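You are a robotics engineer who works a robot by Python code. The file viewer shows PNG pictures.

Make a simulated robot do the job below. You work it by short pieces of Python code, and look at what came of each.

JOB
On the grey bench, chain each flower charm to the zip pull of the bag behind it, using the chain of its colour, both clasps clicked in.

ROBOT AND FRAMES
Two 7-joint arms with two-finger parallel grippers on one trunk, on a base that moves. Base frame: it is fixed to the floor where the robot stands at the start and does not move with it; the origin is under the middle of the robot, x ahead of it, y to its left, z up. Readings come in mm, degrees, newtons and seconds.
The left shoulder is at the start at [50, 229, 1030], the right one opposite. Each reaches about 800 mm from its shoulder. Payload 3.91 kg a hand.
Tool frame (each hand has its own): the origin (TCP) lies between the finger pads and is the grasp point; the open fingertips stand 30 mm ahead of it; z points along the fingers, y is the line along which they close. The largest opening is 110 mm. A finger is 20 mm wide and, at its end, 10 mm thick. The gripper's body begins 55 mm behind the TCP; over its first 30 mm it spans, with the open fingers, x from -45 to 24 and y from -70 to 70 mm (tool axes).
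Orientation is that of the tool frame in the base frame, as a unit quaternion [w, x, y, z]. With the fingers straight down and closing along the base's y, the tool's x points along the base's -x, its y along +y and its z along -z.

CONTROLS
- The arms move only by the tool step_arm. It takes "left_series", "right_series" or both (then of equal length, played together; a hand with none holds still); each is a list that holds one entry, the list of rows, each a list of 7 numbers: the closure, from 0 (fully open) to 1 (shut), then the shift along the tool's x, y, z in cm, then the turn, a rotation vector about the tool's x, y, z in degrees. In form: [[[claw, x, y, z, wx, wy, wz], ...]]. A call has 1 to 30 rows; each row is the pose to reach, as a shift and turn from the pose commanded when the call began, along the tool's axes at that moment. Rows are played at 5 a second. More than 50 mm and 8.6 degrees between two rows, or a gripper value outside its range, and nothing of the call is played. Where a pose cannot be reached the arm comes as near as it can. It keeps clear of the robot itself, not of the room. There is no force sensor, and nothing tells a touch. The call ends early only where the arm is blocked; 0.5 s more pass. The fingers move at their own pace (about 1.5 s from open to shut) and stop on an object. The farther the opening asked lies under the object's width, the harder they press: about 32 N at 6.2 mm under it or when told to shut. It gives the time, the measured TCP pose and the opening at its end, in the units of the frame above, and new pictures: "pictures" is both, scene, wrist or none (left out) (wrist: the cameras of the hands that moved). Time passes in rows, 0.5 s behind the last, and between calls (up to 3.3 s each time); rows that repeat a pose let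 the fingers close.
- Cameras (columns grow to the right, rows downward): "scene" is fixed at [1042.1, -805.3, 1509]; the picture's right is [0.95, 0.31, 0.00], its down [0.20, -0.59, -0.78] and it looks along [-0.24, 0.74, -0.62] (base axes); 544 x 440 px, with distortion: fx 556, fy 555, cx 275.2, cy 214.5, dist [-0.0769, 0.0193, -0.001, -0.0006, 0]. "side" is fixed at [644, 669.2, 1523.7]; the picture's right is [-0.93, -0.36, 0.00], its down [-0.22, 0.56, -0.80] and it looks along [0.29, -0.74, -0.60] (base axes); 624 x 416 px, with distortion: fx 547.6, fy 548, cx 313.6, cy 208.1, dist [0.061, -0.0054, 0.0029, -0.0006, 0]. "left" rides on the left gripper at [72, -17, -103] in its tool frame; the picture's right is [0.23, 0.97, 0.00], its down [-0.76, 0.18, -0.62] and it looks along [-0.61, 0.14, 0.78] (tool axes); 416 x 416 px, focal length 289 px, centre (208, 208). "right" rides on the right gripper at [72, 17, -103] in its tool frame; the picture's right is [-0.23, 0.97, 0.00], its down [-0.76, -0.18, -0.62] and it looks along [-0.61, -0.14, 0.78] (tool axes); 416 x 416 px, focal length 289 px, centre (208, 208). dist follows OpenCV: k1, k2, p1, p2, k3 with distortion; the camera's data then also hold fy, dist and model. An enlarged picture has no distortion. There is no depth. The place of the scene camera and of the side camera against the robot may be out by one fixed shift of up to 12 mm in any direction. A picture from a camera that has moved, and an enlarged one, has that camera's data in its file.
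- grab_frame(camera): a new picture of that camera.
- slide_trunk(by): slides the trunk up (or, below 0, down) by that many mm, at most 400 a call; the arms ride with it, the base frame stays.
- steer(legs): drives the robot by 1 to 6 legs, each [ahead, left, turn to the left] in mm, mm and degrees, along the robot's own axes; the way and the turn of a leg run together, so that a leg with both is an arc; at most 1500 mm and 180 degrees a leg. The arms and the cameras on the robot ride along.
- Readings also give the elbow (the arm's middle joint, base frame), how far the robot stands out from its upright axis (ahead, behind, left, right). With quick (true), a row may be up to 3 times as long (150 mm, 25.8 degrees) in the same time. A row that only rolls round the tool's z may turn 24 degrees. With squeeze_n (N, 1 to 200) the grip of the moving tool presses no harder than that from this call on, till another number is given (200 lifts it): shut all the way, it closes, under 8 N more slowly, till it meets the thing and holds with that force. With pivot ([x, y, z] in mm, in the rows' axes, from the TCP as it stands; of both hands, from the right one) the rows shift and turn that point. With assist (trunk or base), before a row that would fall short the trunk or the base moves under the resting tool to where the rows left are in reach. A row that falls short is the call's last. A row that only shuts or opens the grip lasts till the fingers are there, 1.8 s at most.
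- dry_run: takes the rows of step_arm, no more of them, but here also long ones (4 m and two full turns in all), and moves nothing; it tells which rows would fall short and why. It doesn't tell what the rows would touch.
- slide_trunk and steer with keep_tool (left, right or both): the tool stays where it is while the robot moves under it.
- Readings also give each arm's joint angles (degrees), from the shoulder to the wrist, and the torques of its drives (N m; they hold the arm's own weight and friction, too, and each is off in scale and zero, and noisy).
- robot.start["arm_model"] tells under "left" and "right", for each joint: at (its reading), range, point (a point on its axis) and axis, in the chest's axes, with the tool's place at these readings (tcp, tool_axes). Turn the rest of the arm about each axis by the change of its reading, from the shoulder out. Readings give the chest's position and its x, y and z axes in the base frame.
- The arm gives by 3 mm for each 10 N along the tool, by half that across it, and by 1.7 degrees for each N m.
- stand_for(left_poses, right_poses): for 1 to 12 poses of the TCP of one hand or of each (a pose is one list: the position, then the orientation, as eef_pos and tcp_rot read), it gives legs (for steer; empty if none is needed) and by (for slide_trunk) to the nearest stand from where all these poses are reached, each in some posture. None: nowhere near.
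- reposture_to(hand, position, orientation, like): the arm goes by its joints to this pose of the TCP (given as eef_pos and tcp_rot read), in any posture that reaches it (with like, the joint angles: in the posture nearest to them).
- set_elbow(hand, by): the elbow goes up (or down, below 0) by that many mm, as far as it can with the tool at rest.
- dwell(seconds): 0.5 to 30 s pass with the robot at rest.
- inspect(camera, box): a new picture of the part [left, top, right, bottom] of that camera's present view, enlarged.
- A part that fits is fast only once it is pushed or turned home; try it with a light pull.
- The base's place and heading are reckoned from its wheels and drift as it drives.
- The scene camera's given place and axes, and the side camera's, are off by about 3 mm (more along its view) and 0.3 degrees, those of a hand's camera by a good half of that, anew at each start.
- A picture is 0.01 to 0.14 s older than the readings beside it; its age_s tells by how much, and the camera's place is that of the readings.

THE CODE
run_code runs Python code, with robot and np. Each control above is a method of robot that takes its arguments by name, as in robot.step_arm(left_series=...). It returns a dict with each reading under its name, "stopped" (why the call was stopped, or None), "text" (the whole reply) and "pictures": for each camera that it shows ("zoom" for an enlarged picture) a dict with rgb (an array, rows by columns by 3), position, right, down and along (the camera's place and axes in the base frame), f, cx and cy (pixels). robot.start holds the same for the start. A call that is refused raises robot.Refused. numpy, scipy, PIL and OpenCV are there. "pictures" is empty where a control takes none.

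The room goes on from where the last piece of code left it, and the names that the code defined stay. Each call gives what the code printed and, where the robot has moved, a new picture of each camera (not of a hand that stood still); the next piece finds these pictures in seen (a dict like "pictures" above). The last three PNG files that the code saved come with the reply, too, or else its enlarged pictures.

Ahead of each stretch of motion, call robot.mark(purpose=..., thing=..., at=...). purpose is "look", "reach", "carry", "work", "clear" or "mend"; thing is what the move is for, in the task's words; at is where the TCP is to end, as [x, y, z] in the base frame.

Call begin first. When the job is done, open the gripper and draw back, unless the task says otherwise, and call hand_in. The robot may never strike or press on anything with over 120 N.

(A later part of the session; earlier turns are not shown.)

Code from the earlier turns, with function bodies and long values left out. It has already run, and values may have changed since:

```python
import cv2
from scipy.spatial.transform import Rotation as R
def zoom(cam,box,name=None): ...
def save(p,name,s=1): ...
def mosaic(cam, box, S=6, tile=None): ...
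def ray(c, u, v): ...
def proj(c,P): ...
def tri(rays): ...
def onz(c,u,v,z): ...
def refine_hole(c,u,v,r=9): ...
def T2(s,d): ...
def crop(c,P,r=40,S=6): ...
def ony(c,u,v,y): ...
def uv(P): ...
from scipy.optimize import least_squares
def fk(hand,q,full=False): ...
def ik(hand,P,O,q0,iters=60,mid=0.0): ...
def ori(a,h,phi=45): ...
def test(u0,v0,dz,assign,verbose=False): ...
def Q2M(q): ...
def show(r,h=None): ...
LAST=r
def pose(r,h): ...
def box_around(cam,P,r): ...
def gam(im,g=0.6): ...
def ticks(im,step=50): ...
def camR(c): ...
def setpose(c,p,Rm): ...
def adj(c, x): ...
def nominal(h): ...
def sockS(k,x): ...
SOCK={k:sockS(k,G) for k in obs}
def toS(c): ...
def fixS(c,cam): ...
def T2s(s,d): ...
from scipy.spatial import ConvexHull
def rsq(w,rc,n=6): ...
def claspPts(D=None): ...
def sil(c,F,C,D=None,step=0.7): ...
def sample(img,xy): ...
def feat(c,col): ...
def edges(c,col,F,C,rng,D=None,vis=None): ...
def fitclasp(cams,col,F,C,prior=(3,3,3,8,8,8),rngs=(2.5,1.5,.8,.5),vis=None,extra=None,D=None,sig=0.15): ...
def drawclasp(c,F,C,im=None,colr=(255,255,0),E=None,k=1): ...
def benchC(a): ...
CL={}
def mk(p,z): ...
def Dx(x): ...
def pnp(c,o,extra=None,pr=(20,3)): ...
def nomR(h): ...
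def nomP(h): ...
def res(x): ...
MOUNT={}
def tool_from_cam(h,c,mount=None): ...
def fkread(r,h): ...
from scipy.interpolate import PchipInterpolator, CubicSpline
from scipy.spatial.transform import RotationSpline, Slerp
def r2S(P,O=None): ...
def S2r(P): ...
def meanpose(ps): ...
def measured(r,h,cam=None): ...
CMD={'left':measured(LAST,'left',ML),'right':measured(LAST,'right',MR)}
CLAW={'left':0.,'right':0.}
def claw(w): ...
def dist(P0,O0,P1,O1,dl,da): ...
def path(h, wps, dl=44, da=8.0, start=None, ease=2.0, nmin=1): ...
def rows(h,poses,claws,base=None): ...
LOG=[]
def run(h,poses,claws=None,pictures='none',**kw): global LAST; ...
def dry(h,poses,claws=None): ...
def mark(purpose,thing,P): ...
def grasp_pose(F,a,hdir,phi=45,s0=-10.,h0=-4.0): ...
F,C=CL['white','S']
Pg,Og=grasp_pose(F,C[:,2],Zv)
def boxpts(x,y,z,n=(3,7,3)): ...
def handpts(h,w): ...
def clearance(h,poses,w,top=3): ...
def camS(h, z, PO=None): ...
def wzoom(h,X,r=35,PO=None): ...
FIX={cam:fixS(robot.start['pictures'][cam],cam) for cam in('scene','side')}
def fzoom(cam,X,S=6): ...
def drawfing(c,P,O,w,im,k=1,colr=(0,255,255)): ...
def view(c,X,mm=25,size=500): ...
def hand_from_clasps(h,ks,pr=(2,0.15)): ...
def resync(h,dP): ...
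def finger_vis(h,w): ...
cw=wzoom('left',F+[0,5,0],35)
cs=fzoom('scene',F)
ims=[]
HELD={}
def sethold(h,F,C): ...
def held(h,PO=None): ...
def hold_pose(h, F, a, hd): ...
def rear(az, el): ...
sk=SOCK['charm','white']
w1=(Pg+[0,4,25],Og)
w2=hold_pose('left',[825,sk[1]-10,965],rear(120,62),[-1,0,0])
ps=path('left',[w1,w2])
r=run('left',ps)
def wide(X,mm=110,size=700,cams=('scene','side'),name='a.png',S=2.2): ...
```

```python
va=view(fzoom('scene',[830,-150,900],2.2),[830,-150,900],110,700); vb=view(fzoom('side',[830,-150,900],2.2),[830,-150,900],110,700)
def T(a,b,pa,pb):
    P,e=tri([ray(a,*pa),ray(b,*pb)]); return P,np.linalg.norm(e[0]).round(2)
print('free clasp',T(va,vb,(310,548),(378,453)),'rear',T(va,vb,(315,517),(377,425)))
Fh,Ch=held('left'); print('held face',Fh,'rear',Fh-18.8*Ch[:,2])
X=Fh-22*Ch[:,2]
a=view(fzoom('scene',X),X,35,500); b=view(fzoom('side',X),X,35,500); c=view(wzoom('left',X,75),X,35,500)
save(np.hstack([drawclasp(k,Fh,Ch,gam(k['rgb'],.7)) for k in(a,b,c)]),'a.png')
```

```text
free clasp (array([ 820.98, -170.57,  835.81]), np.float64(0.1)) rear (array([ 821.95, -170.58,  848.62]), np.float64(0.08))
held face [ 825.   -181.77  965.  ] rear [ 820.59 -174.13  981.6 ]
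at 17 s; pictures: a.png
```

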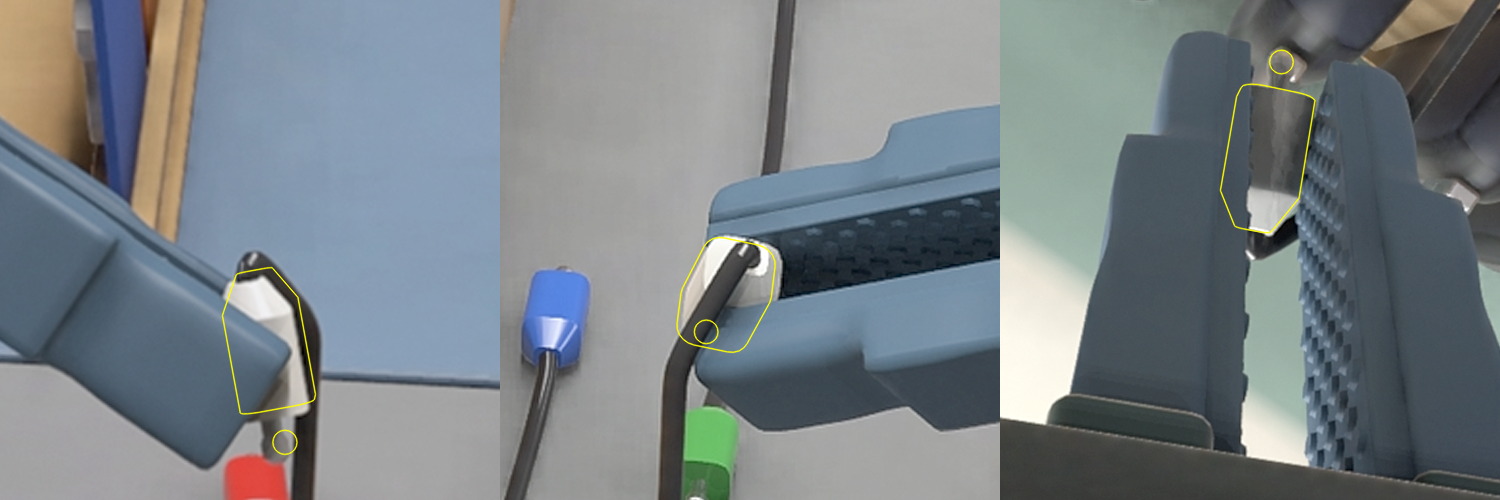

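```python
def fit_free(col,F0,hands=(),name=None,mm=22,C0=None,prior=(6,6,4,12,12,30),rngs=(5,4,3,2,1.2,.7,.5)):
    C0=np.column_stack([[1,0,0],[0,-1,0],[0,0,-1.]]) if C0 is None else C0
    X=np.array(F0)-C0[:,2]*8
    cams=[fzoom('scene',X),fzoom('side',X)]+[wzoom(h,X,40) for h in hands]
    F,C,E=fitclasp(cams,col,np.array(F0,float),C0,prior=prior,rngs=rngs)
    if name: save(np.hstack([drawclasp(v,F,C) for v in [view(c,F-C[:,2]*8,mm,400) for c in cams]]),name)
    return F,C
F2,C2=fit_free('white',[821,-170.6,828],name='a.png'); print(F2,C2[:,2],C2[:,0])
def hside(h,psi): 
    s=1 if h=='left' else -1; p=np.radians(psi); return np.array([-np.cos(p),s*np.sin(p),0])
DOWN=np.array([0,0,-1.])
def dense(h,w):
    d=handpts(h,w); s=-1 if h=='left' else 1
    X=[boxpts((-24,24),(-57,57),(-103,-55),(7,15,7)),boxpts((-45,-24),(-20,20),(-105,-55),(4,6,7)),boxpts((58,104),(s*17-20,s*17+20),(-138,-92),(6,6,6)),d['fing'],
       np.array([[r*np.cos(t),r*np.sin(t),z] for z,r in((-105,44),(-120,45),(-135,47),(-150,52),(-165,60),(-178,64),(-190,65),(-205,62),(-220,55)) for t in np.arange(32)*np.pi/16])]
    return np.vstack(X)
from scipy.spatial import cKDTree
def handgap(pl,pr,wl=12,wr=12):
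    a=dense('left',wl)@pl[1].T+pl[0]; b=dense('right',wr)@pr[1].T+pr[0]
    return round(float(cKDTree(a).query(b)[0].min()),1)
bg=SOCK['bag','white']; ch=SOCK['charm','white']
for pa in (10,20,30):
  for pb in (30,40,50):
    A=hold_pose('left',bg+[0,0,5],DOWN,hside('left',pa)); o=[]
    for off in ([-20,-85,35],[-10,-100,45],[0,-105,50],[-30,-85,20]):
        o.append(handgap(A,grasp_pose(ch+off,DOWN,hside('right',pb),45,-13,-7)))
    A=hold_pose('left',[845,-180,985],rear(-pa,70),hside('left',pa))
    print(pa,pb,o,'handover',handgap(A,grasp_pose(np.array([853,-183,846.]),DOWN,hside('right',pb),45,-13,-7),12,30))
for off in ([-20,-85,35],[-10,-100,45],[0,-105,50],[-30,-85,20]): print(np.linalg.norm(bg+[0,0,14]-ch-off))
```

```text
[ 821.48 -174.29  832.44] [-0.07  0.04 -1.  ] [ 0.99  0.08 -0.07]
10 30 [30.4, 36.4, 39.5, 43.7] handover 18.3
10 40 [41.3, 48.8, 51.8, 49.7] handover 21.0
10 50 [51.1, 58.0, 62.5, 55.4] handover 28.5
20 30 [44.3, 54.3, 55.6, 53.6] handover 19.9
20 40 [56.6, 66.8, 68.0, 64.6] handover 27.2
20 50 [63.6, 73.2, 76.8, 70.3] handover 33.6
30 30 [61.0, 68.9, 68.3, 66.9] handover 26.1
30 40 [71.8, 81.1, 80.4, 77.0] handover 32.6
30 50 [76.5, 86.9, 87.9, 81.8] handover 34.6
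114.31090010113084
118.53425636701641
117.47041389158026
125.21839860707699
at 17 s; pictures: a.png
```

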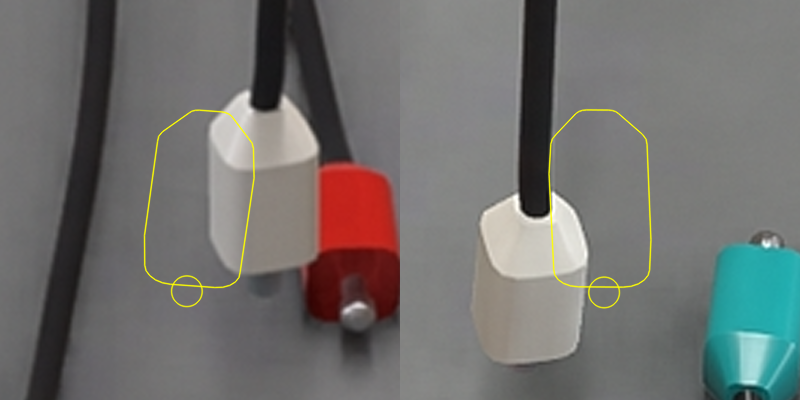

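```python
def coarse(cams,col,X0,C,rad=(14,14,6),vis=None):
    g=np.array(np.meshgrid(*[np.arange(-r,r+.1,1.) for r in rad])).reshape(3,-1).T+X0
    tot=np.zeros(len(g))
    for c in cams:
        f=feat(c,col)[...,0]; sc=c['f']/((X0-c['position'])@c['along']); k=min(1,3./sc)
        f=cv2.resize(f,None,fx=k,fy=k,interpolation=cv2.INTER_AREA)
        p=(proj(c,(claspPts()+[0,0,8])@C.T+X0)-proj(c,X0))*k; n=int(np.abs(p).max()+3*sc*k+2)
        m=np.zeros((2*n+1,2*n+1),np.uint8); cv2.fillConvexPoly(m,(p[ConvexHull(p).vertices]+n).round().astype(np.int32),1)
        d=cv2.dilate(m,np.ones((3,3)),iterations=max(1,int(2*sc*k)))-m
        resp=cv2.filter2D(f,-1,(m/m.sum()-d/d.sum()).astype(np.float32),borderType=cv2.BORDER_REPLICATE)
        tot+=sample(resp[...,None],proj(c,g)*k)[:,0]
    return g[np.argmax(tot)]
VERT=np.column_stack([[1,0,0],[0,-1,0],[0,0,-1.]])
def fit_free(col,F0,cams=('scene','side'),name='a.png',mm=22,rad=(14,14,6),vis=None,rolls=(-30,0,30)):
    X=np.array(F0,float)+[0,0,8]
    cs=[fzoom(c,X) if c in FIX else wzoom(c,X,50) for c in cams]
    X=coarse(cs,col,X,VERT,rad); best=None
    for ro in rolls:
        C0=VERT@R.from_euler('z',ro,degrees=True).as_matrix()
        F,C,E=fitclasp(cs,col,X-[0,0,8],C0,prior=(3,3,3,4,4,30),rngs=(2,1.5,1,.6,.5),vis=vis)
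        Xp=claspPts()@C.T+F
        sc_=sum(np.exp(-(((proj(c,Xp[i]*(1-t)+Xp[j]*t)-q)*n).sum(1)/sc/.2)**2).sum() for c,(i,j,t,n,q,sc) in zip(cs,E))
        if best is None or sc_>best[0]: best=(sc_,F,C)
    _,F,C=best
    if name: save(np.hstack([drawclasp(v,F,C) for v in [view(c,F-C[:,2]*8,mm,360) for c in cs]]),name)
    print('free clasp',F,'axis',C[:,2],'face az',round((np.degrees(np.arctan2(C[1,0],C[0,0]))+45)%90-45,1),'score',round(best[0]))
    return F,C
F2,C2=fit_free('white',[826,-168,828])
```

```text
free clasp [ 829.22 -166.35  828.44] axis [ 0.05 -0.05 -1.  ] face az 29.7 score 68
at 17 s; pictures: a.png
```

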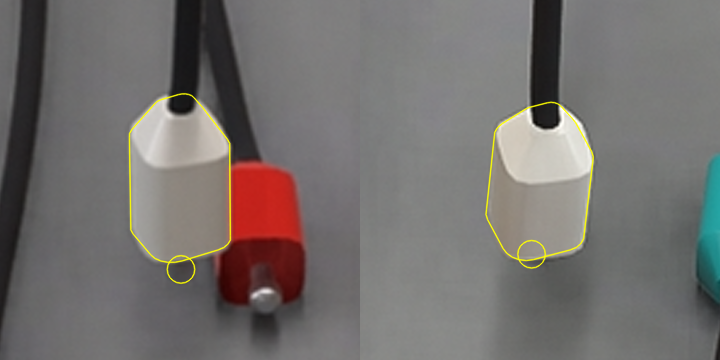

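```python
def path2(wl,wr,**kw):
    a=path('left',wl,**kw); b=path('right',wr,**kw); n=max(len(a),len(b))
    return path('left',wl,nmin=n,**kw),path('right',wr,nmin=n,**kw)
def ser(h,poses,claws):
    if claws is None: claws=CLAW[h]
    if np.isscalar(claws): claws=[claws]*len(poses)
    return [rows(h,poses,claws)],claws
def dry2(pl,pr,cl_=None,cr_=None):
    r=robot.dry_run(left_series=ser('left',pl,cl_)[0],right_series=ser('right',pr,cr_)[0]); print(len(pl),r['text'][:700]); return r
def run2(pl,pr,cl_=None,cr_=None,**kw):
    global LAST
    (a,cl_),(b,cr_)=ser('left',pl,cl_),ser('right',pr,cr_)
    r=robot.step_arm(left_series=a,right_series=b,**kw); LAST=r
    for h,ps,cw in(('left',pl,cl_),('right',pr,cr_)):
        CMD[h]=ps[-1]; CLAW[h]=cw[-1]
        P,O=measured(r,h); e=P-CMD[h][0]; er=np.degrees(R.from_matrix(O@CMD[h][1].T).as_rotvec()); LOG.append((h,CMD[h],r))
        print(f"[{h} {len(ps)} rows t={r['time_s']}] stop={r['stopped']} err={e} rot={er} w={r[h+'_width']} q={r[h+'_joint angles']} elbow={r2S(np.array(r[h+'_elbow'])).round()}")
    if r['stopped']: print(r['text']); raise RuntimeError('stopped')
    return r
def ramp(c0,c1,n,a=0,b=None):
    b=n-4 if b is None else b
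    return list(c0+(c1-c0)*np.clip((np.arange(n)+1-a)/max(1,b-a),0,1))
A=hold_pose('left',[830,-178,985],rear(-30,68),hside('left',30))
Fh,Ch=held('left',A); stub=Fh-22*Ch[:,2]; print(stub)
F2e=stub+np.array([2,-1,-157]); print(F2e)
Gb=grasp_pose(F2e,DOWN,hside('right',40),45,-13,-7)
Bpre=(Gb[0]+hside('right',40)*35,Gb[1])
pl,pr=path2([A],[Bpre])
print([handgap(a,b,12,40) for a,b in zip(pl,pr)],clearance('right',pr,40))
dry2(pl,pr,None,claw(30))
```

```text
[ 837.14 -182.12 1005.4 ]
[ 839.14 -183.12  848.4 ]
[184.4, 159.9, 127.8, 94.1, 65.7, 48.0, 46.5, 54.9, 53.4, 56.3] [((45.6, 9), ('fing', 'bench')), ((53.0, 9), ('fing', 'shelf')), ((63.0, 9), ('fing', 'charms'))]
10 every row is in reach
at 17 s; pictures: scene, side
```

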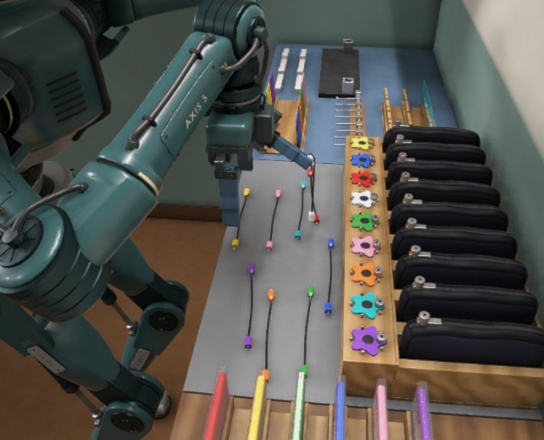

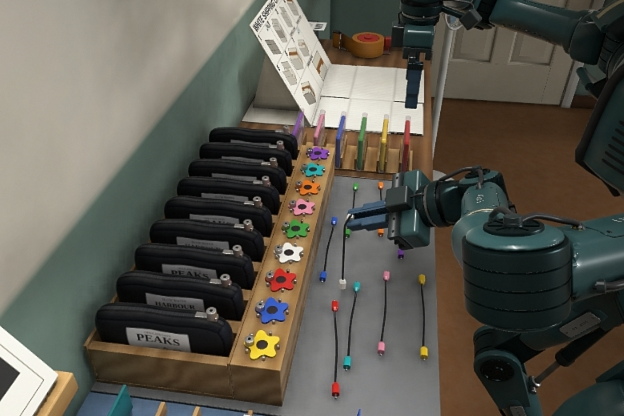

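```python
pl,pr=path('left',[A],nmin=14,ease=4),path('right',[Bpre],nmin=14,ease=4)
mark('reach','free clasp of the white chain',Gb[0])
r=run2(pl,pr,None,ramp(0,claw(30),len(pr),0,6))
F2,C2=fit_free('white',F2e,cams=('scene','side','right'))
```

```text
[left 14 rows t=20.6] stop=None err=[1.14 0.34 1.07] rot=[ 0.15  0.03 -0.01] w=9.6 q=[119.2, 26.2, -121.6, 106.5, 93.5, -50.3, 47.6] elbow=[ 635.  120. 1303.]
[right 14 rows t=20.6] stop=None err=[ 1.61 -2.32  0.26] rot=[-0.09 -0.07  0.14] w=30.6 q=[62.1, 30.1, -89.3, 109.9, 27.9, -54.3, 53.6] elbow=[ 631. -600. 1042.]
free clasp [ 840.58 -176.81  846.95] axis [ 0.03 -0.06 -1.  ] face az -6.5 score 86
at 21 s; pictures: scene, right, left, side, a.png
```

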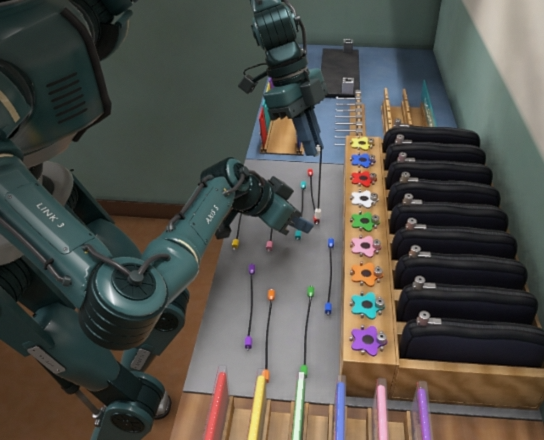

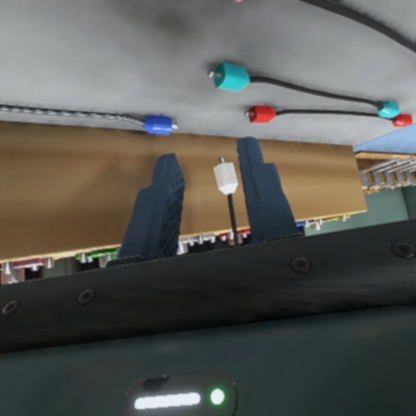

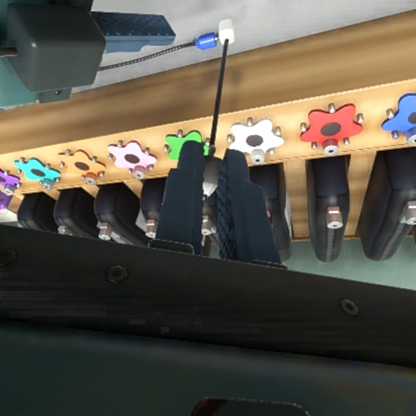

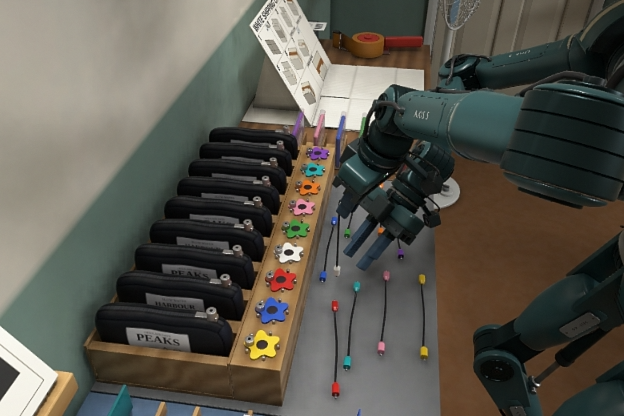

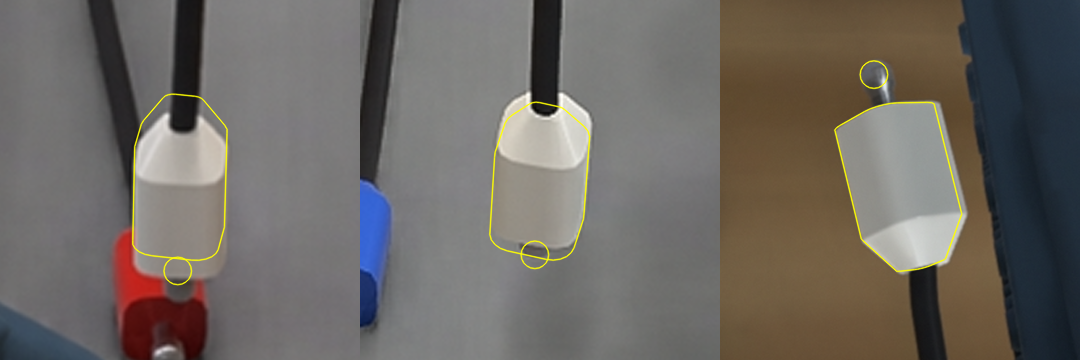

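```python
x=hand_from_clasps('right',[('blue','N'),('red','S'),('teal','S'),('teal','N'),('red','N')]); print(x)
F2,C2=fit_free('white',F2,cams=('scene','side'),name=None)
resync('right',x[:3])
F2,C2=fit_free('white',F2,cams=('scene','side','right'))
print(robot.grab_frame(camera='scene')['text'][:200])
```

```text
[ 1.69 -2.77 -1.25 -0.01 -0.05  0.29]
free clasp [ 839.66 -183.65  846.39] axis [-0.06 -0.09 -0.99] face az 19.4 score 77
free clasp [ 839.62 -183.22  846.01] axis [-0.06 -0.04 -1.  ] face az 16.6 score 114
taken
at 25 s; pictures: a.png
```

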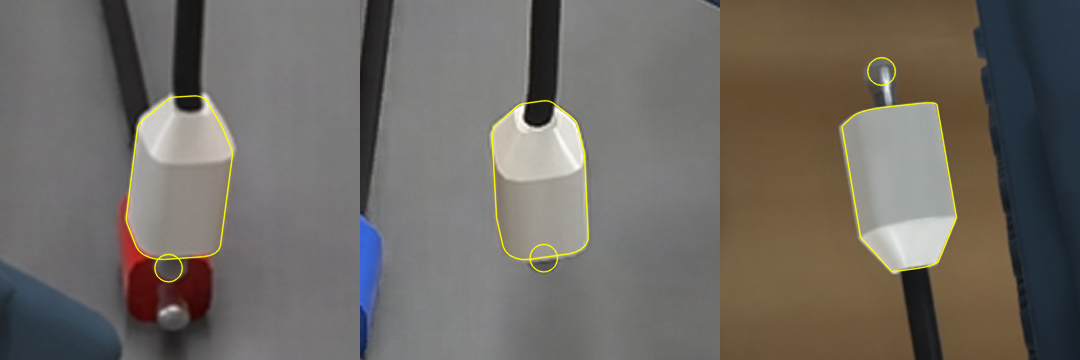

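```python
Gb=grasp_pose(F2+[0.3,0.3,0],DOWN,hside('right',38),45,-12.5,-6.5)
print(handgap(CMD['left'],Gb,12,30))
ps=path('right',[Gb],dl=14); r=run('right',ps)
vis=finger_vis('right',30)
F2b,C2b=fit_free('white',F2,cams=('scene','side','right'),rad=(4,4,2),vis=vis)
```

```text
33.1
[right 5 rows t=26.0] stop=None err=[-0.7   2.27  2.36] rot=[0.01 0.05 0.28] w=30.6 q=[62.5, 23.6, -88.2, 102.1, 28.8, -54.8, 53.5] elbow=[ 641. -569. 1037.]
free clasp [ 839.85 -185.2   845.39] axis [-0.07 -0.05 -1.  ] face az 9.7 score 84
at 26 s; pictures: scene, right, side, a.png
```

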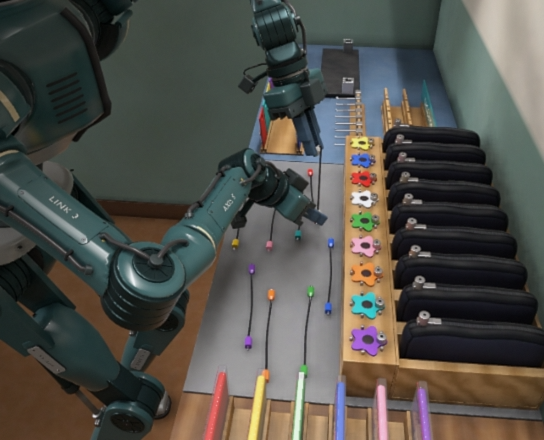

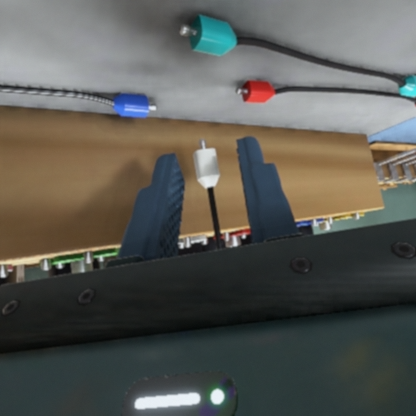

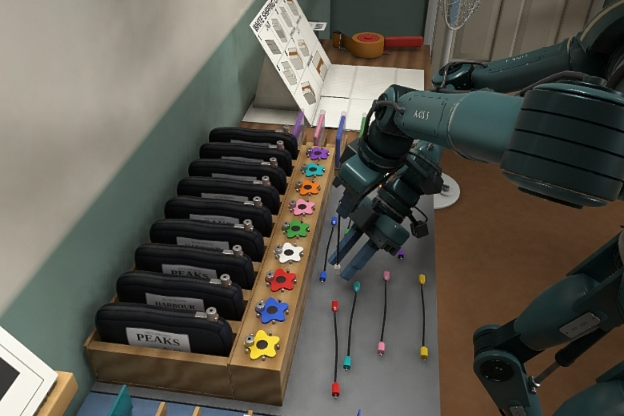

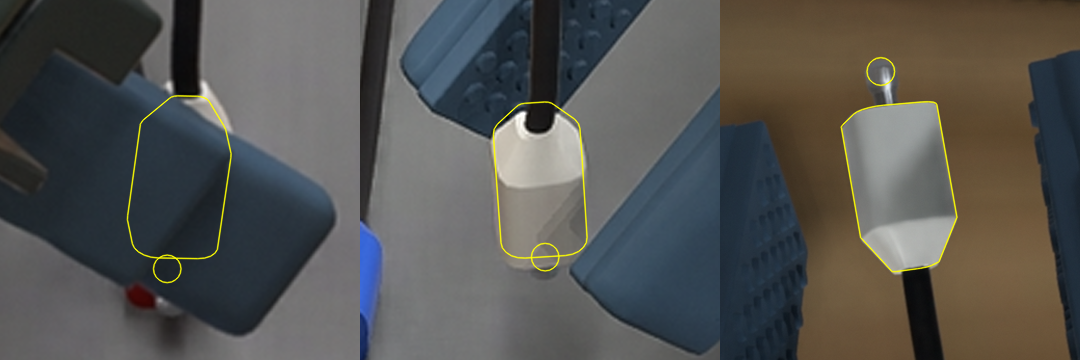

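```python
resync('right',-x[:3])   # back to the pure commanded pose
def campose(h):
    c=robot.inspect(camera=h,box=[150,150,260,260])['pictures']['zoom']
    return r2S(*tool_from_cam(h,c,(nomP(h),nomR(h))))
for h in('right','left'):
    print(h,'read',r2S(pose(LAST,h)[0])-CMD[h][0],'fk',r2S(fkread(LAST,h)[0])-CMD[h][0],'cam',campose(h)[0]-CMD[h][0], 'seen',r2S(tool_from_cam(h,seen[h],(nomP(h),nomR(h)))[0])-CMD[h][0] if h in seen else None)
x2=hand_from_clasps('right',[('blue','N'),('red','S'),('teal','S'),('teal','N'),('red','N')]); print(x2)
def hand_from_sockets(h,PO=None,pr=(2,0.15),ks=None,verbose=False):
    P,O=PO or CMD[h]; cam=camS(h,robot.start['pictures'][h],(P,O)); vis=finger_vis(h,110*(1-CLAW[h]) if CLAW[h]<1 else 10); ob=[]
    for k in ks or SOCK:
        X=SOCK[k]; d=X-cam['position']; u,v=proj(cam,X)
        if d@cam['along']<50 or not(10<u<406 and 10<v<406) or -d[2]/np.linalg.norm(d)<0.2: continue
        if not vis(cam,X+np.array([[0,0,0],[0,5,0],[0,-5,0],[5,0,0],[-5,0,0]])).all(): continue
        z=wzoom(h,X,35,(P,O)); q=findhole(z,X)
        if q is not None: ob.append((k,z,q))
    def PO_(x): return P+x[:3],R.from_rotvec(np.radians(x[3:])).as_matrix()@O
    def res(x): return np.r_[np.ravel([(proj(camS(h,z,PO_(x)),SOCK[k])-q)/.7 for k,z,q in ob]),x[:3]/pr[0],x[3:]/pr[1]]
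    s=least_squares(res,np.zeros(6),loss='soft_l1')
    if verbose: print([k for k,_,_ in ob],s.fun)
    return s.x
def findhole(c,X,rad=3.5):
    # dark hole in a bright ring: rectify to the horizontal plane and correlate
    k=8; n=int((rad+7)*k); g=(np.arange(-n,n+1))/k
    W=np.stack(list(np.meshgrid(X[0]+g,X[1]+g))+[np.full((len(g),len(g)),X[2])],-1)
    im=sample(c['rgb'].astype(np.float32),proj(c,W)).mean(-1).astype(np.float32)
    m=int(4.6*k); yy,xx=np.mgrid[-m:m+1,-m:m+1]/k; rr=np.hypot(xx,yy)
    t=np.clip((rr-2.4)*3,-1,1).astype(np.float32)
    resp=cv2.matchTemplate(im,t,cv2.TM_CCOEFF_NORMED)
    _,mx,_,(i,j)=cv2.minMaxLoc(resp)
    if mx<0.6 or min(i,j)<1 or max(i,j)>=len(resp)-1: return None
    di=.5*(resp[j,i-1]-resp[j,i+1])/(resp[j,i-1]-2*mx+resp[j,i+1]); dj=.5*(resp[j-1,i]-resp[j+1,i])/(resp[j-1,i]-2*mx+resp[j+1,i])
    return proj(c,np.array([X[0]+(i+di+m-n)/k,X[1]+(j+dj+m-n)/k,X[2]]))
print(hand_from_sockets('left',verbose=True))
F2c,C2c=fit_free('white',F2,cams=('side',),rad=(1,1,1))
```

```text
right read [ 0.85 -0.63  1.1 ] fk [ 1.13 -0.37  1.13] cam [-0.36 -0.81  2.  ] seen [-0.36 -0.81  2.  ]
left read [0.54 0.57 0.22] fk [ 1.72 -0.48  1.92] cam [ 1.15 -0.48  0.62] seen [ 1.15 -0.48  0.62]
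[ 1.34 -0.79 -0.88 -0.02 -0.09  0.2 ]
[('charm', 'red'), ('charm', 'white'), ('charm', 'pink'), ('charm', 'orange'), ('charm', 'teal'), ('bag', 'red')] [-0.59  0.09 -0.2   0.01  0.19 -0.14  0.2  -0.06 -0.21 -0.11  0.72  0.16  0.35  0.1   0.13  0.6  -0.29 -0.07]
[ 0.7   0.21  0.26  0.09 -0.04 -0.01]
free clasp [ 840.12 -182.24  846.13] axis [-0.02  0.02 -1.  ] face az 14.8 score 29
at 26 s; pictures: a.png
```

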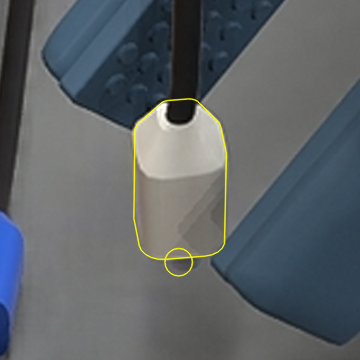

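```python
ERR={'left':np.array([0.7,0.2,0.26,0,0,0.]),'right':np.array([1.3,-0.8,-0.9,0,0,0.])}
def act(h):
    P,O=CMD[h]; return P+ERR[h][:3],R.from_rotvec(np.radians(ERR[h][3:])).as_matrix()@O
def cmdfor(h,PO): return PO[0]-ERR[h][:3],R.from_rotvec(-np.radians(ERR[h][3:])).as_matrix()@PO[1]
def camS(h,z,PO=None):
    P,O=PO or act(h); p,Rm=MOUNT[h]; return setpose(z,P+O@p,O@Rm)
def finger_vis(h,w,PO=None):
    P,O=PO or act(h); s=-1 if h=='left' else 1
    boxes=[([-10.4,w/2+.0,-55],[10.4,w/2+12,30.4]),([-10.4,-w/2-12,-55],[10.4,-w/2-.0,30.4]),([-11.4,w/2,-55],[11.4,w/2+16,6]),([-11.4,-w/2-16,-55],[11.4,-w/2,6]),
           ([-24,-58,-103],[24,58,-55]),([-45,-20,-105],[-24,20,-55]),([-45,-45,-165],[45,45,-103]),([-55,-55,-240],[55,55,-165])]
    def vis(c,W):
        o=O.T@(c['position']-P); X=(W-P)@O; d=o-X; ok=np.ones(len(W),bool)
        for lo,hi in boxes:
            with np.errstate(divide='ignore',invalid='ignore'):
                t1=(np.array(lo)-X)/d; t2=(np.array(hi)-X)/d
            tn=np.minimum(t1,t2).max(1); tf=np.maximum(t1,t2).min(1)
            ok&=~((tn<tf)&(tf>0)&(tn<1))
        return ok
    return vis
def both_vis():
    a,b=finger_vis('left',LAST['left_width']),finger_vis('right',LAST['right_width'])
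    return lambda c,W:a(c,W)&b(c,W)
def held(h,PO=None):
    P,O=PO or act(h); return P+O@HELD[h][0],O@HELD[h][1]
def sethold(h,F,C):
    P,O=act(h); HELD[h]=(O.T@(F-P),O.T@C)
tg=cmdfor('right',Gb)
r=run('right',[tg,tg],[CLAW['right'],1.0])
sethold('right',F2,C2)
def panel(h,F,C,cams,mm=16,size=450,g=.75,extra=None):
    ims=[]
    for c in cams:
        v=view(c,F-C[:,2]*4,mm,size); im=drawclasp(v,F,C,gam(v['rgb'],g))
        if extra: extra(v,im)
        ims.append(im)
    return np.hstack(ims)
out=[]
for h,o in(('right','left'),('left','right')):
    F,C=held(h); X=F-C[:,2]*5
    out.append(panel(h,F,C,[wzoom(h,X,35),fzoom('scene',X),fzoom('side',X)]))
save(np.vstack(out),'a.png')
```

```text
[right 2 rows t=26.9] stop=None err=[ 1.34 -0.49  1.1 ] rot=[-0.01  0.07  0.11] w=9.6 q=[62.4, 24.0, -88.1, 102.4, 28.6, -54.8, 53.6] elbow=[ 643. -570. 1040.]
at 27 s; pictures: scene, right, side, a.png
```

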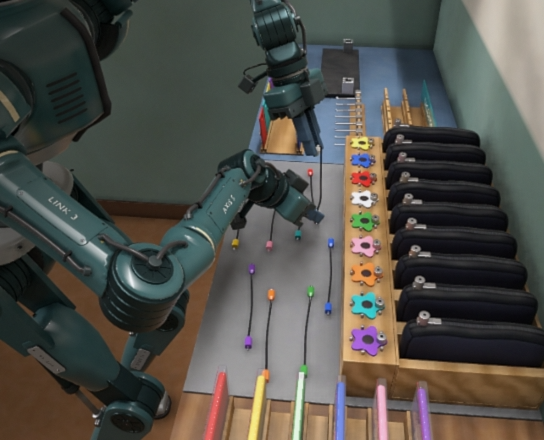

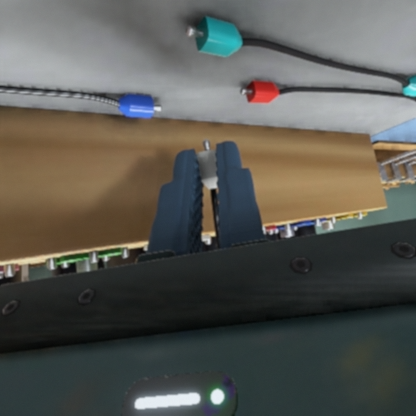

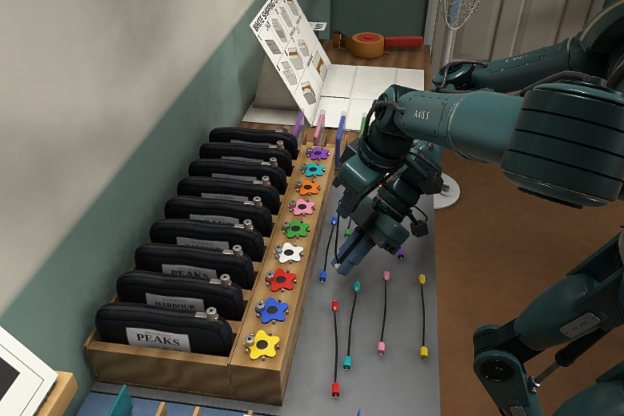

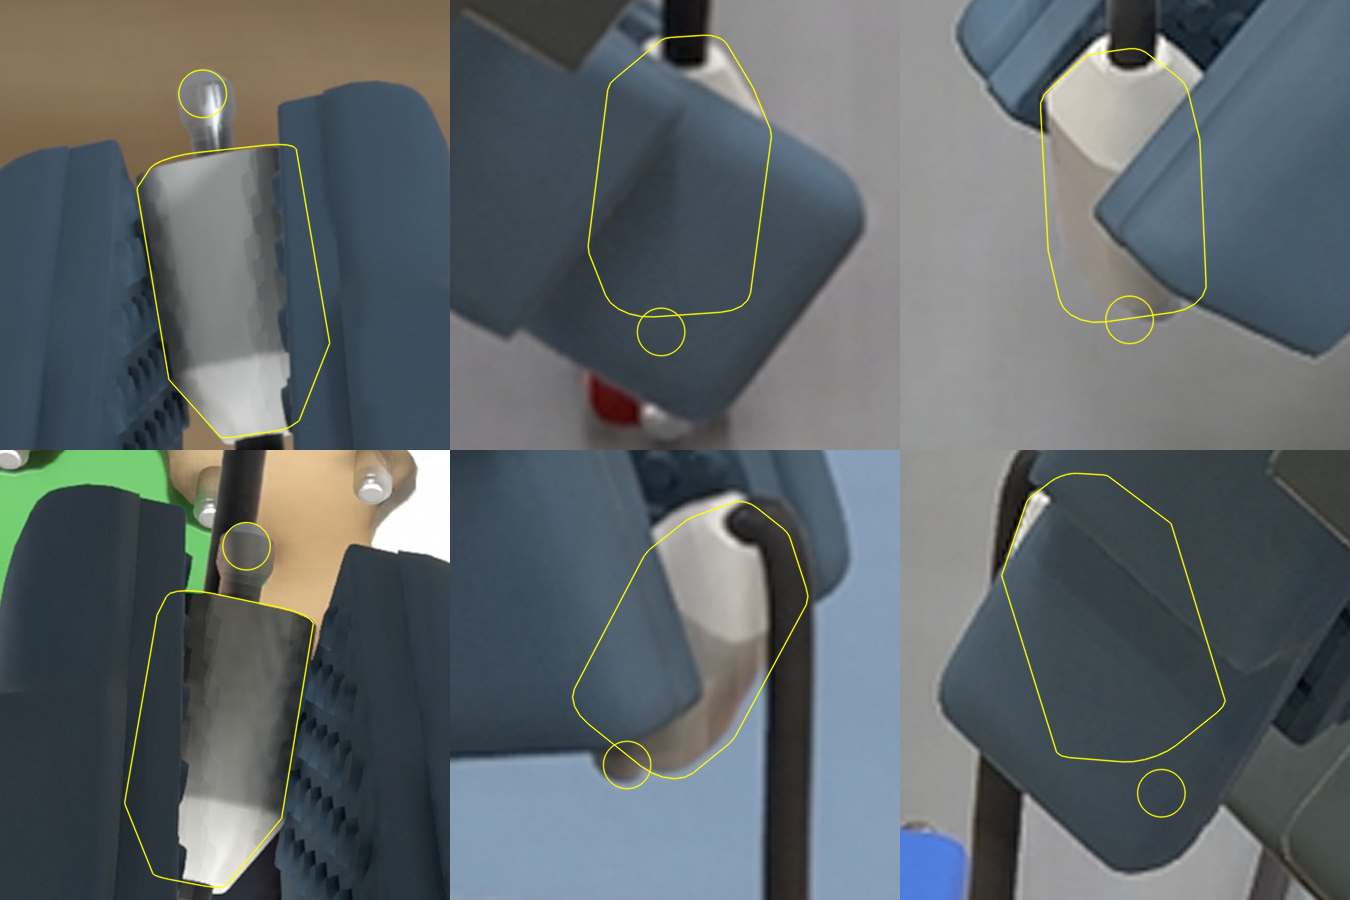

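```python
def square_hold(h,F,C):
    # centre between the pads, axis in the pads' plane, faces flat on the pads
    P,O=act(h); Fh=O.T@(F-P); a=O.T@C[:,2]; Fh[1]=0; a[1]=0; a/=np.linalg.norm(a); y=np.array([0,1.,0])
    HELD[h]=(Fh,np.column_stack([np.cross(y,a),y,a]))
    print(h,'held',Fh,'phi',round(np.degrees(np.arctan2(a[0],a[2])),1))
square_hold('right',F2+[0.3,0.3,0],np.column_stack([C2[:,0],C2[:,1],(C2[:,2]+DOWN*.5)]))
square_hold('left',*held('left'))
def stubs(pl,pr):
    o=[]
    for h,p in(('left',pl),('right',pr)):
        F,C=held(h,p); o.append(F-22*C[:,2])
    return o
def sag(a,b,L=139):
    d=np.linalg.norm(a-b); 
    if d>=L: return min(a[2],b[2])
    s=max(np.linalg.norm((a-b)[:2]),1e-3); dz=abs(a[2]-b[2])
    from scipy.optimize import brentq
    k=brentq(lambda k:2*k*np.sinh(min(s/2/k,300))-np.sqrt(L*L-dz*dz),1e-4,1e6)
    return min(min(a[2],b[2]),(a[2]+b[2])/2-L/2/np.tanh(s/2/k)+k) if np.arctanh(dz/L)*k<s/2 else min(a[2],b[2])
def check2(pl,pr):
    print('gap',[int(handgap(a,b)) for a,b in zip(pl,pr)])
    print('span',[int(np.linalg.norm(np.subtract(*stubs(a,b)))) for a,b in zip(pl,pr)])
    print('sag',[int(sag(*stubs(a,b))) for a,b in zip(pl,pr)])
    print(clearance('left',pl,10,2),clearance('right',pr,10,2))
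def sync_paths(wl,wr,n,ease=3):
    # both hands pass their waypoints at the same time
    out=[]; k=np.arange(n)+.5; v=np.minimum(1,np.minimum(k,n-k)/ease); s=np.cumsum(v)/v.sum()
    WL=[CMD['left']]+wl; WR=[CMD['right']]+wr
    t=np.r_[0,np.cumsum([max(1e-3,dist(*WL[i],*WL[i+1],44,8),dist(*WR[i],*WR[i+1],44,8)) for i in range(len(wl))])]; t/=t[-1]
    for W in(WL,WR):
        pi=PchipInterpolator(t,np.array([p for p,o in W])); Rs=R.from_matrix(np.array([o for p,o in W])); ri=RotationSpline(t,Rs) if len(W)>2 else Slerp(t,Rs)
        out.append([(pi(min(x,1)),ri([min(x,1)]).as_matrix()[0]) for x in s])
    return out
wl=[hold_pose('left',[865,-172,995],rear(-28,78),hside('left',28)),cmdfor('left',hold_pose('left',bg+[0,0,15],DOWN,hside('left',20)))]
wr=[hold_pose('right',[852,-235,915],DOWN,hside('right',40)),hold_pose('right',ch+[-10,-95,42],DOWN,hside('right',40))]
pl,pr=sync_paths(wl,wr,12); check2(pl,pr); dry2(pl,pr)
```

```text
right held [ 3.44  0.   34.24] phi 47.5
left held [-0.1   0.   34.24] phi 45.0
gap [33, 32, 35, 51, 62, 63, 60, 58, 60, 63, 64, 65]
span [133, 125, 113, 104, 101, 102, 103, 105, 108, 111, 113, 114]
sag [870, 879, 893, 907, 918, 926, 932, 936, 939, 940, 940, 940]
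[((10.4, 11), ('fing', 'pulls')), ((21.4, 11), ('fing', 'bags'))] [((30.0, 11), ('fing', 'bags')), ((34.9, 2), ('fing', 'shelf'))]
12 every row is in reach
at 28 s; pictures: scene, side
```

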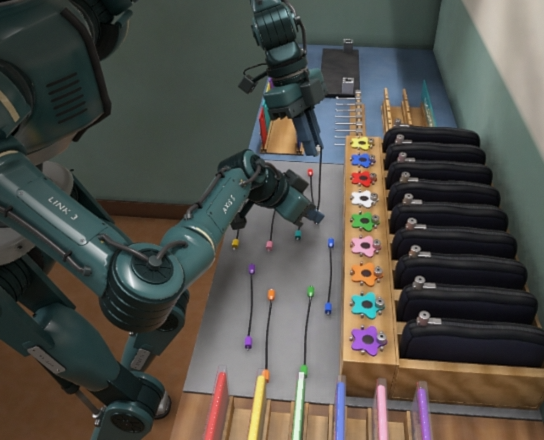

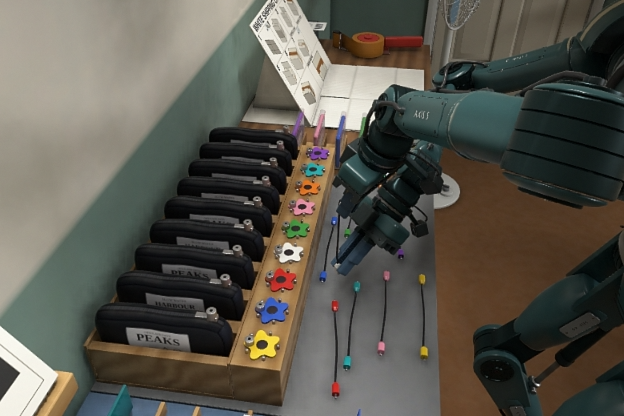

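```python
mark('carry','white chain to the zip pull',hold_pose('left',bg,DOWN,hside('left',20))[0])
r=run2(pl,pr)
def circ(X,r,n=40): return X+r*np.c_[np.cos(np.arange(n)*2*np.pi/n),np.sin(np.arange(n)*2*np.pi/n),np.zeros(n)]
def drawsock(X):
    def f(v,im):
        for r_ in(2.5,6.8): cv2.polylines(im,[((proj(v,circ(X,r_))-.5)*16).astype(np.int32)],True,(0,255,0),1,cv2.LINE_AA,4)
    return f
```

```text
[left 12 rows t=30.6] stop=None err=[ 2.04 -1.24 -0.71] rot=[ 0.22  0.14 -0.09] w=9.6 q=[107.1, 20.2, -124.9, 83.6, 66.3, -33.1, 64.5] elbow=[ 667.   91. 1245.]
[right 12 rows t=30.6] stop=None err=[ 0.64 -0.98  0.92] rot=[ 0.27 -0.12 -0.12] w=9.6 q=[76.3, 35.3, -84.9, 95.5, 57.0, -44.3, 30.0] elbow=[ 643. -624. 1112.]
at 31 s; pictures: scene, right, left, side
```

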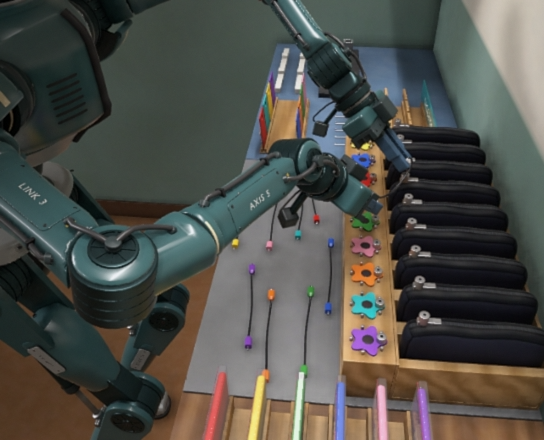

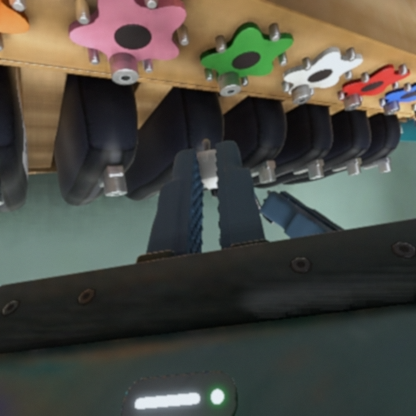

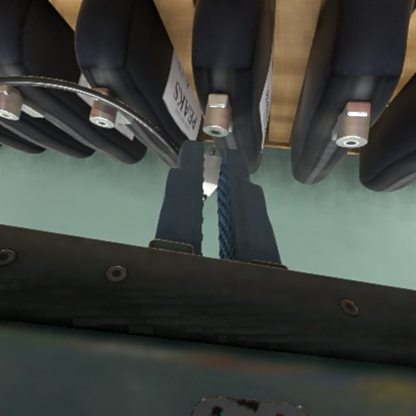

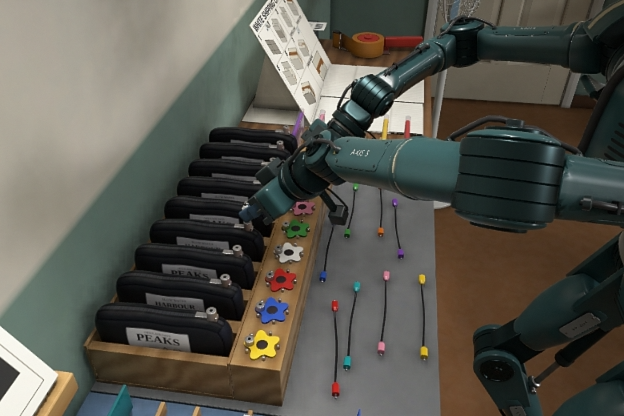

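```python
ERR['left']=hand_from_sockets('left',verbose=True); print(ERR['left'])
F,C=held('left'); X=F; print(F-bg)
cams=[wzoom('left',X,35),fzoom('scene',X),fzoom('side',X)]
save(panel('left',F-[0,0,4]*np.array(0),C,cams,20,520,.8,drawsock(bg)),'a.png')
```

```text
[('bag', 'red'), ('bag', 'white'), ('bag', 'green')] [-0.01  0.19 -0.08 -0.13  0.1  -0.09  1.06 -0.29 -0.44  1.38 -0.03 -0.2 ]
[ 2.12 -0.59 -0.88  0.21 -0.   -0.03]
[ 1.42 -0.71 13.83]
at 31 s; pictures: a.png
```

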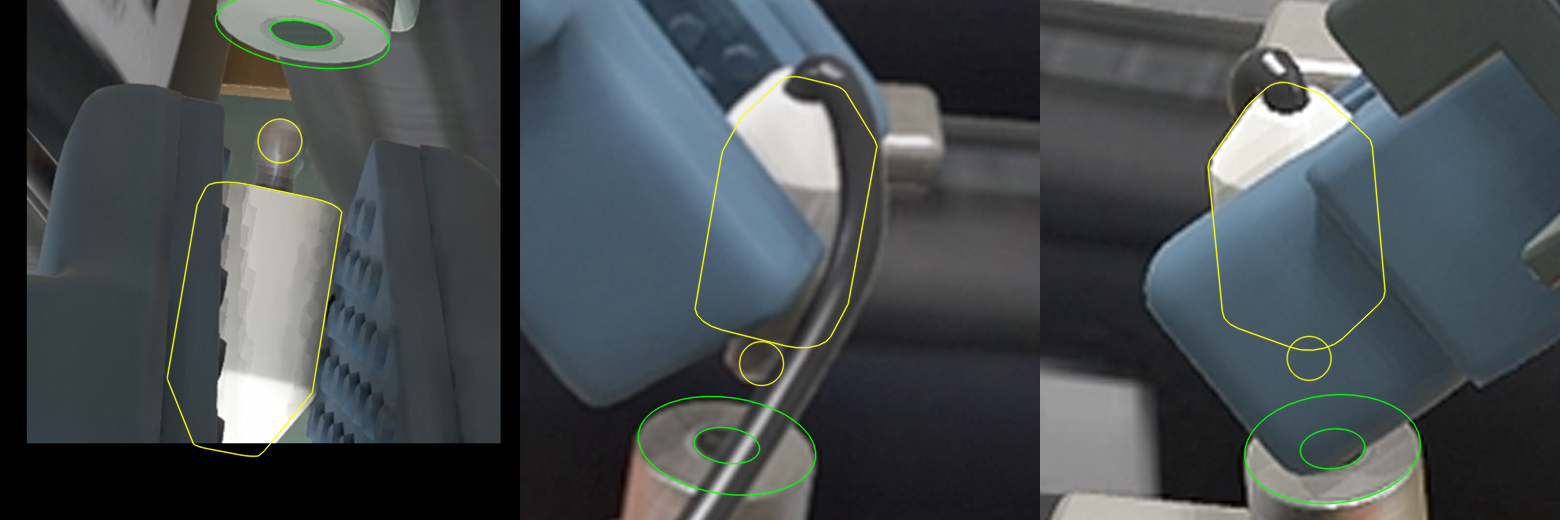

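```python
def pinpts():
    prof=[(0,1.25),(3.3,1.25),(4.2,1.7),(6.1,1.7),(6.9,1.1),(7.3,0.5)]
    t=np.arange(24)*np.pi/12
    return [np.c_[r*np.cos(t),r*np.sin(t),np.full(24,s)] for s,r in prof]
def drawpin(v,F,C,im,colr=(255,255,0)):
    p=proj(v,np.vstack(pinpts()[2:])@C.T+F); h=p[ConvexHull(p).vertices]
    cv2.polylines(im,[((h-.5)*16).astype(np.int32)],True,colr,1,cv2.LINE_AA,4)
def stretch(im,lo=1,hi=99.5,g=.8):
    a,b=np.percentile(im,[lo,hi]); return (255*np.clip((im-a)/(b-a+1e-6),0,1)**g).astype(np.uint8)
PV={}
def pinview(h,sk,cams,mm=10,size=500,name='a.png'):
    F,C=held(h); b=F+C[:,2]*5.5; X=(b+sk)/2 if np.linalg.norm(b-sk)<14 else b; ims=[]; PV.clear()
    for n_,cn in enumerate(cams):
        c=fzoom(cn,X) if cn in FIX else wzoom(cn,X,35)
        v=view(c,X,mm,size); im=stretch(v['rgb']); PV[cn]=(v,n_*size)
        drawpin(v,F,C,im); cv2.polylines(im,[((proj(v,circ(sk,2.5))-.5)*16).astype(np.int32)],True,(0,255,0),1,cv2.LINE_AA,4)
        ims.append(im); print(cn,'head px',(proj(v,b)+[n_*size,0]).round(),'hole px',(proj(v,sk)+[n_*size,0]).round())
    save(np.hstack(ims),name); print('pin head - socket',b-sk)
pinview('left',bg,('left','scene','right'))
```

```text
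left head px [228. 355.] hole px [272. 145.]
scene head px [784. 169.] hole px [716. 330.]
right head px [1251.  356.] hole px [1249.  144.]
pin head - socket [ 1.42 -0.69  8.33]
at 31 s; pictures: a.png
```

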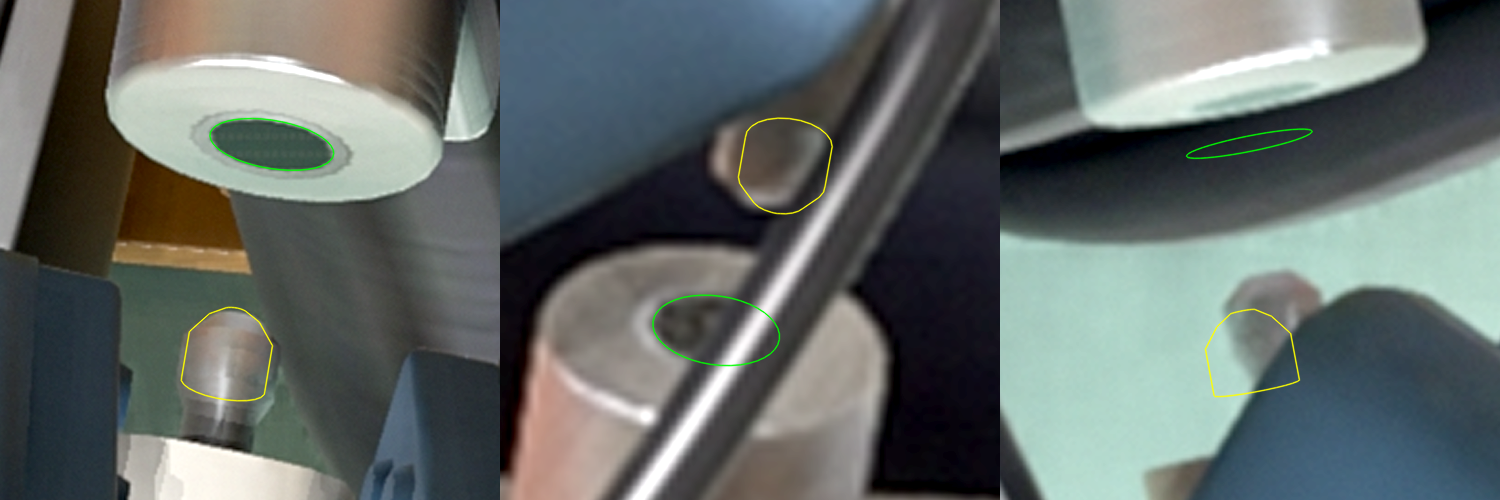

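```python
def pinpts():
    prof=[(0,1.35),(3.3,1.35),(4.2,1.9),(6.1,1.9),(6.9,1.2),(7.3,0.5)]
    t=np.arange(24)*np.pi/12
    return [np.c_[r*np.cos(t),r*np.sin(t),np.full(24,s)] for s,r in prof]
def nudge(h,shifts,sig=4.):
    # shifts: {cam:(du,dv)} of the real pin against its overlay (less the hole's), px; None = unknown
    F,C=held(h); b=F+C[:,2]*5.5
    def res(d):
        o=list(d/2.)
        for cn,sh in shifts.items():
            e=proj(PV[cn][0],b+d)-proj(PV[cn][0],b)
            o+=[(e[i]-sh[i])/sig for i in(0,1) if sh[i] is not None]
        return o
    s=least_squares(res,np.zeros(3)); d=s.x; print('nudge',d,np.array(s.fun[3:])*sig)
    HELD[h]=(HELD[h][0]+act(h)[1].T@d,HELD[h][1]); return d
nudge('left',{'left':(0,0),'scene':(-22,None),'right':(16,8)})
def shift_to(h,Fgoal):
    return CMD[h][0]+(Fgoal-held(h)[0]),CMD[h][1]
mark('work','click the white clasp into the zip pull',shift_to('left',bg)[0])
tq0=np.array(LAST['left_joint torques'])
r=run('left',[shift_to('left',bg+[0,0,11]),shift_to('left',bg+[0,0,8]),shift_to('left',bg+[0,0,6.8])])
ERR['left']=hand_from_sockets('left',ks=[('bag','red'),('bag','green')],verbose=True); print(ERR['left'])
pinview('left',bg,('left','scene','right')); print(np.array(r['left_joint torques'])-tq0)
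```

```text
nudge [-0.84  0.12  0.38] [-2.02  1.99  1.92  2.3  -3.05]
[left 3 rows t=31.5] stop=None err=[ 0.4  -1.66  0.42] rot=[ 0.27  0.12 -0.1 ] w=9.6 q=[106.3, 20.3, -124.9, 83.9, 64.5, -33.1, 65.8] elbow=[ 667.   88. 1244.]
[('bag', 'red'), ('bag', 'green')] [-0.04  0.13  0.03 -0.16  0.6  -0.69 -0.03  1.25 -0.02 -0.31]
[ 1.2  -1.38 -0.05  0.19 -0.   -0.05]
left head px [234. 270.] hole px [266. 230.]
scene head px [743. 233.] hole px [757. 267.]
right head px [1256.  274.] hole px [1245.  226.]
pin head - socket [-0.92 -0.79  2.13]
[-1.16 -0.13 -0.27 -0.3   0.12  0.05  0.09]
at 32 s; pictures: scene, left, side, a.png
```

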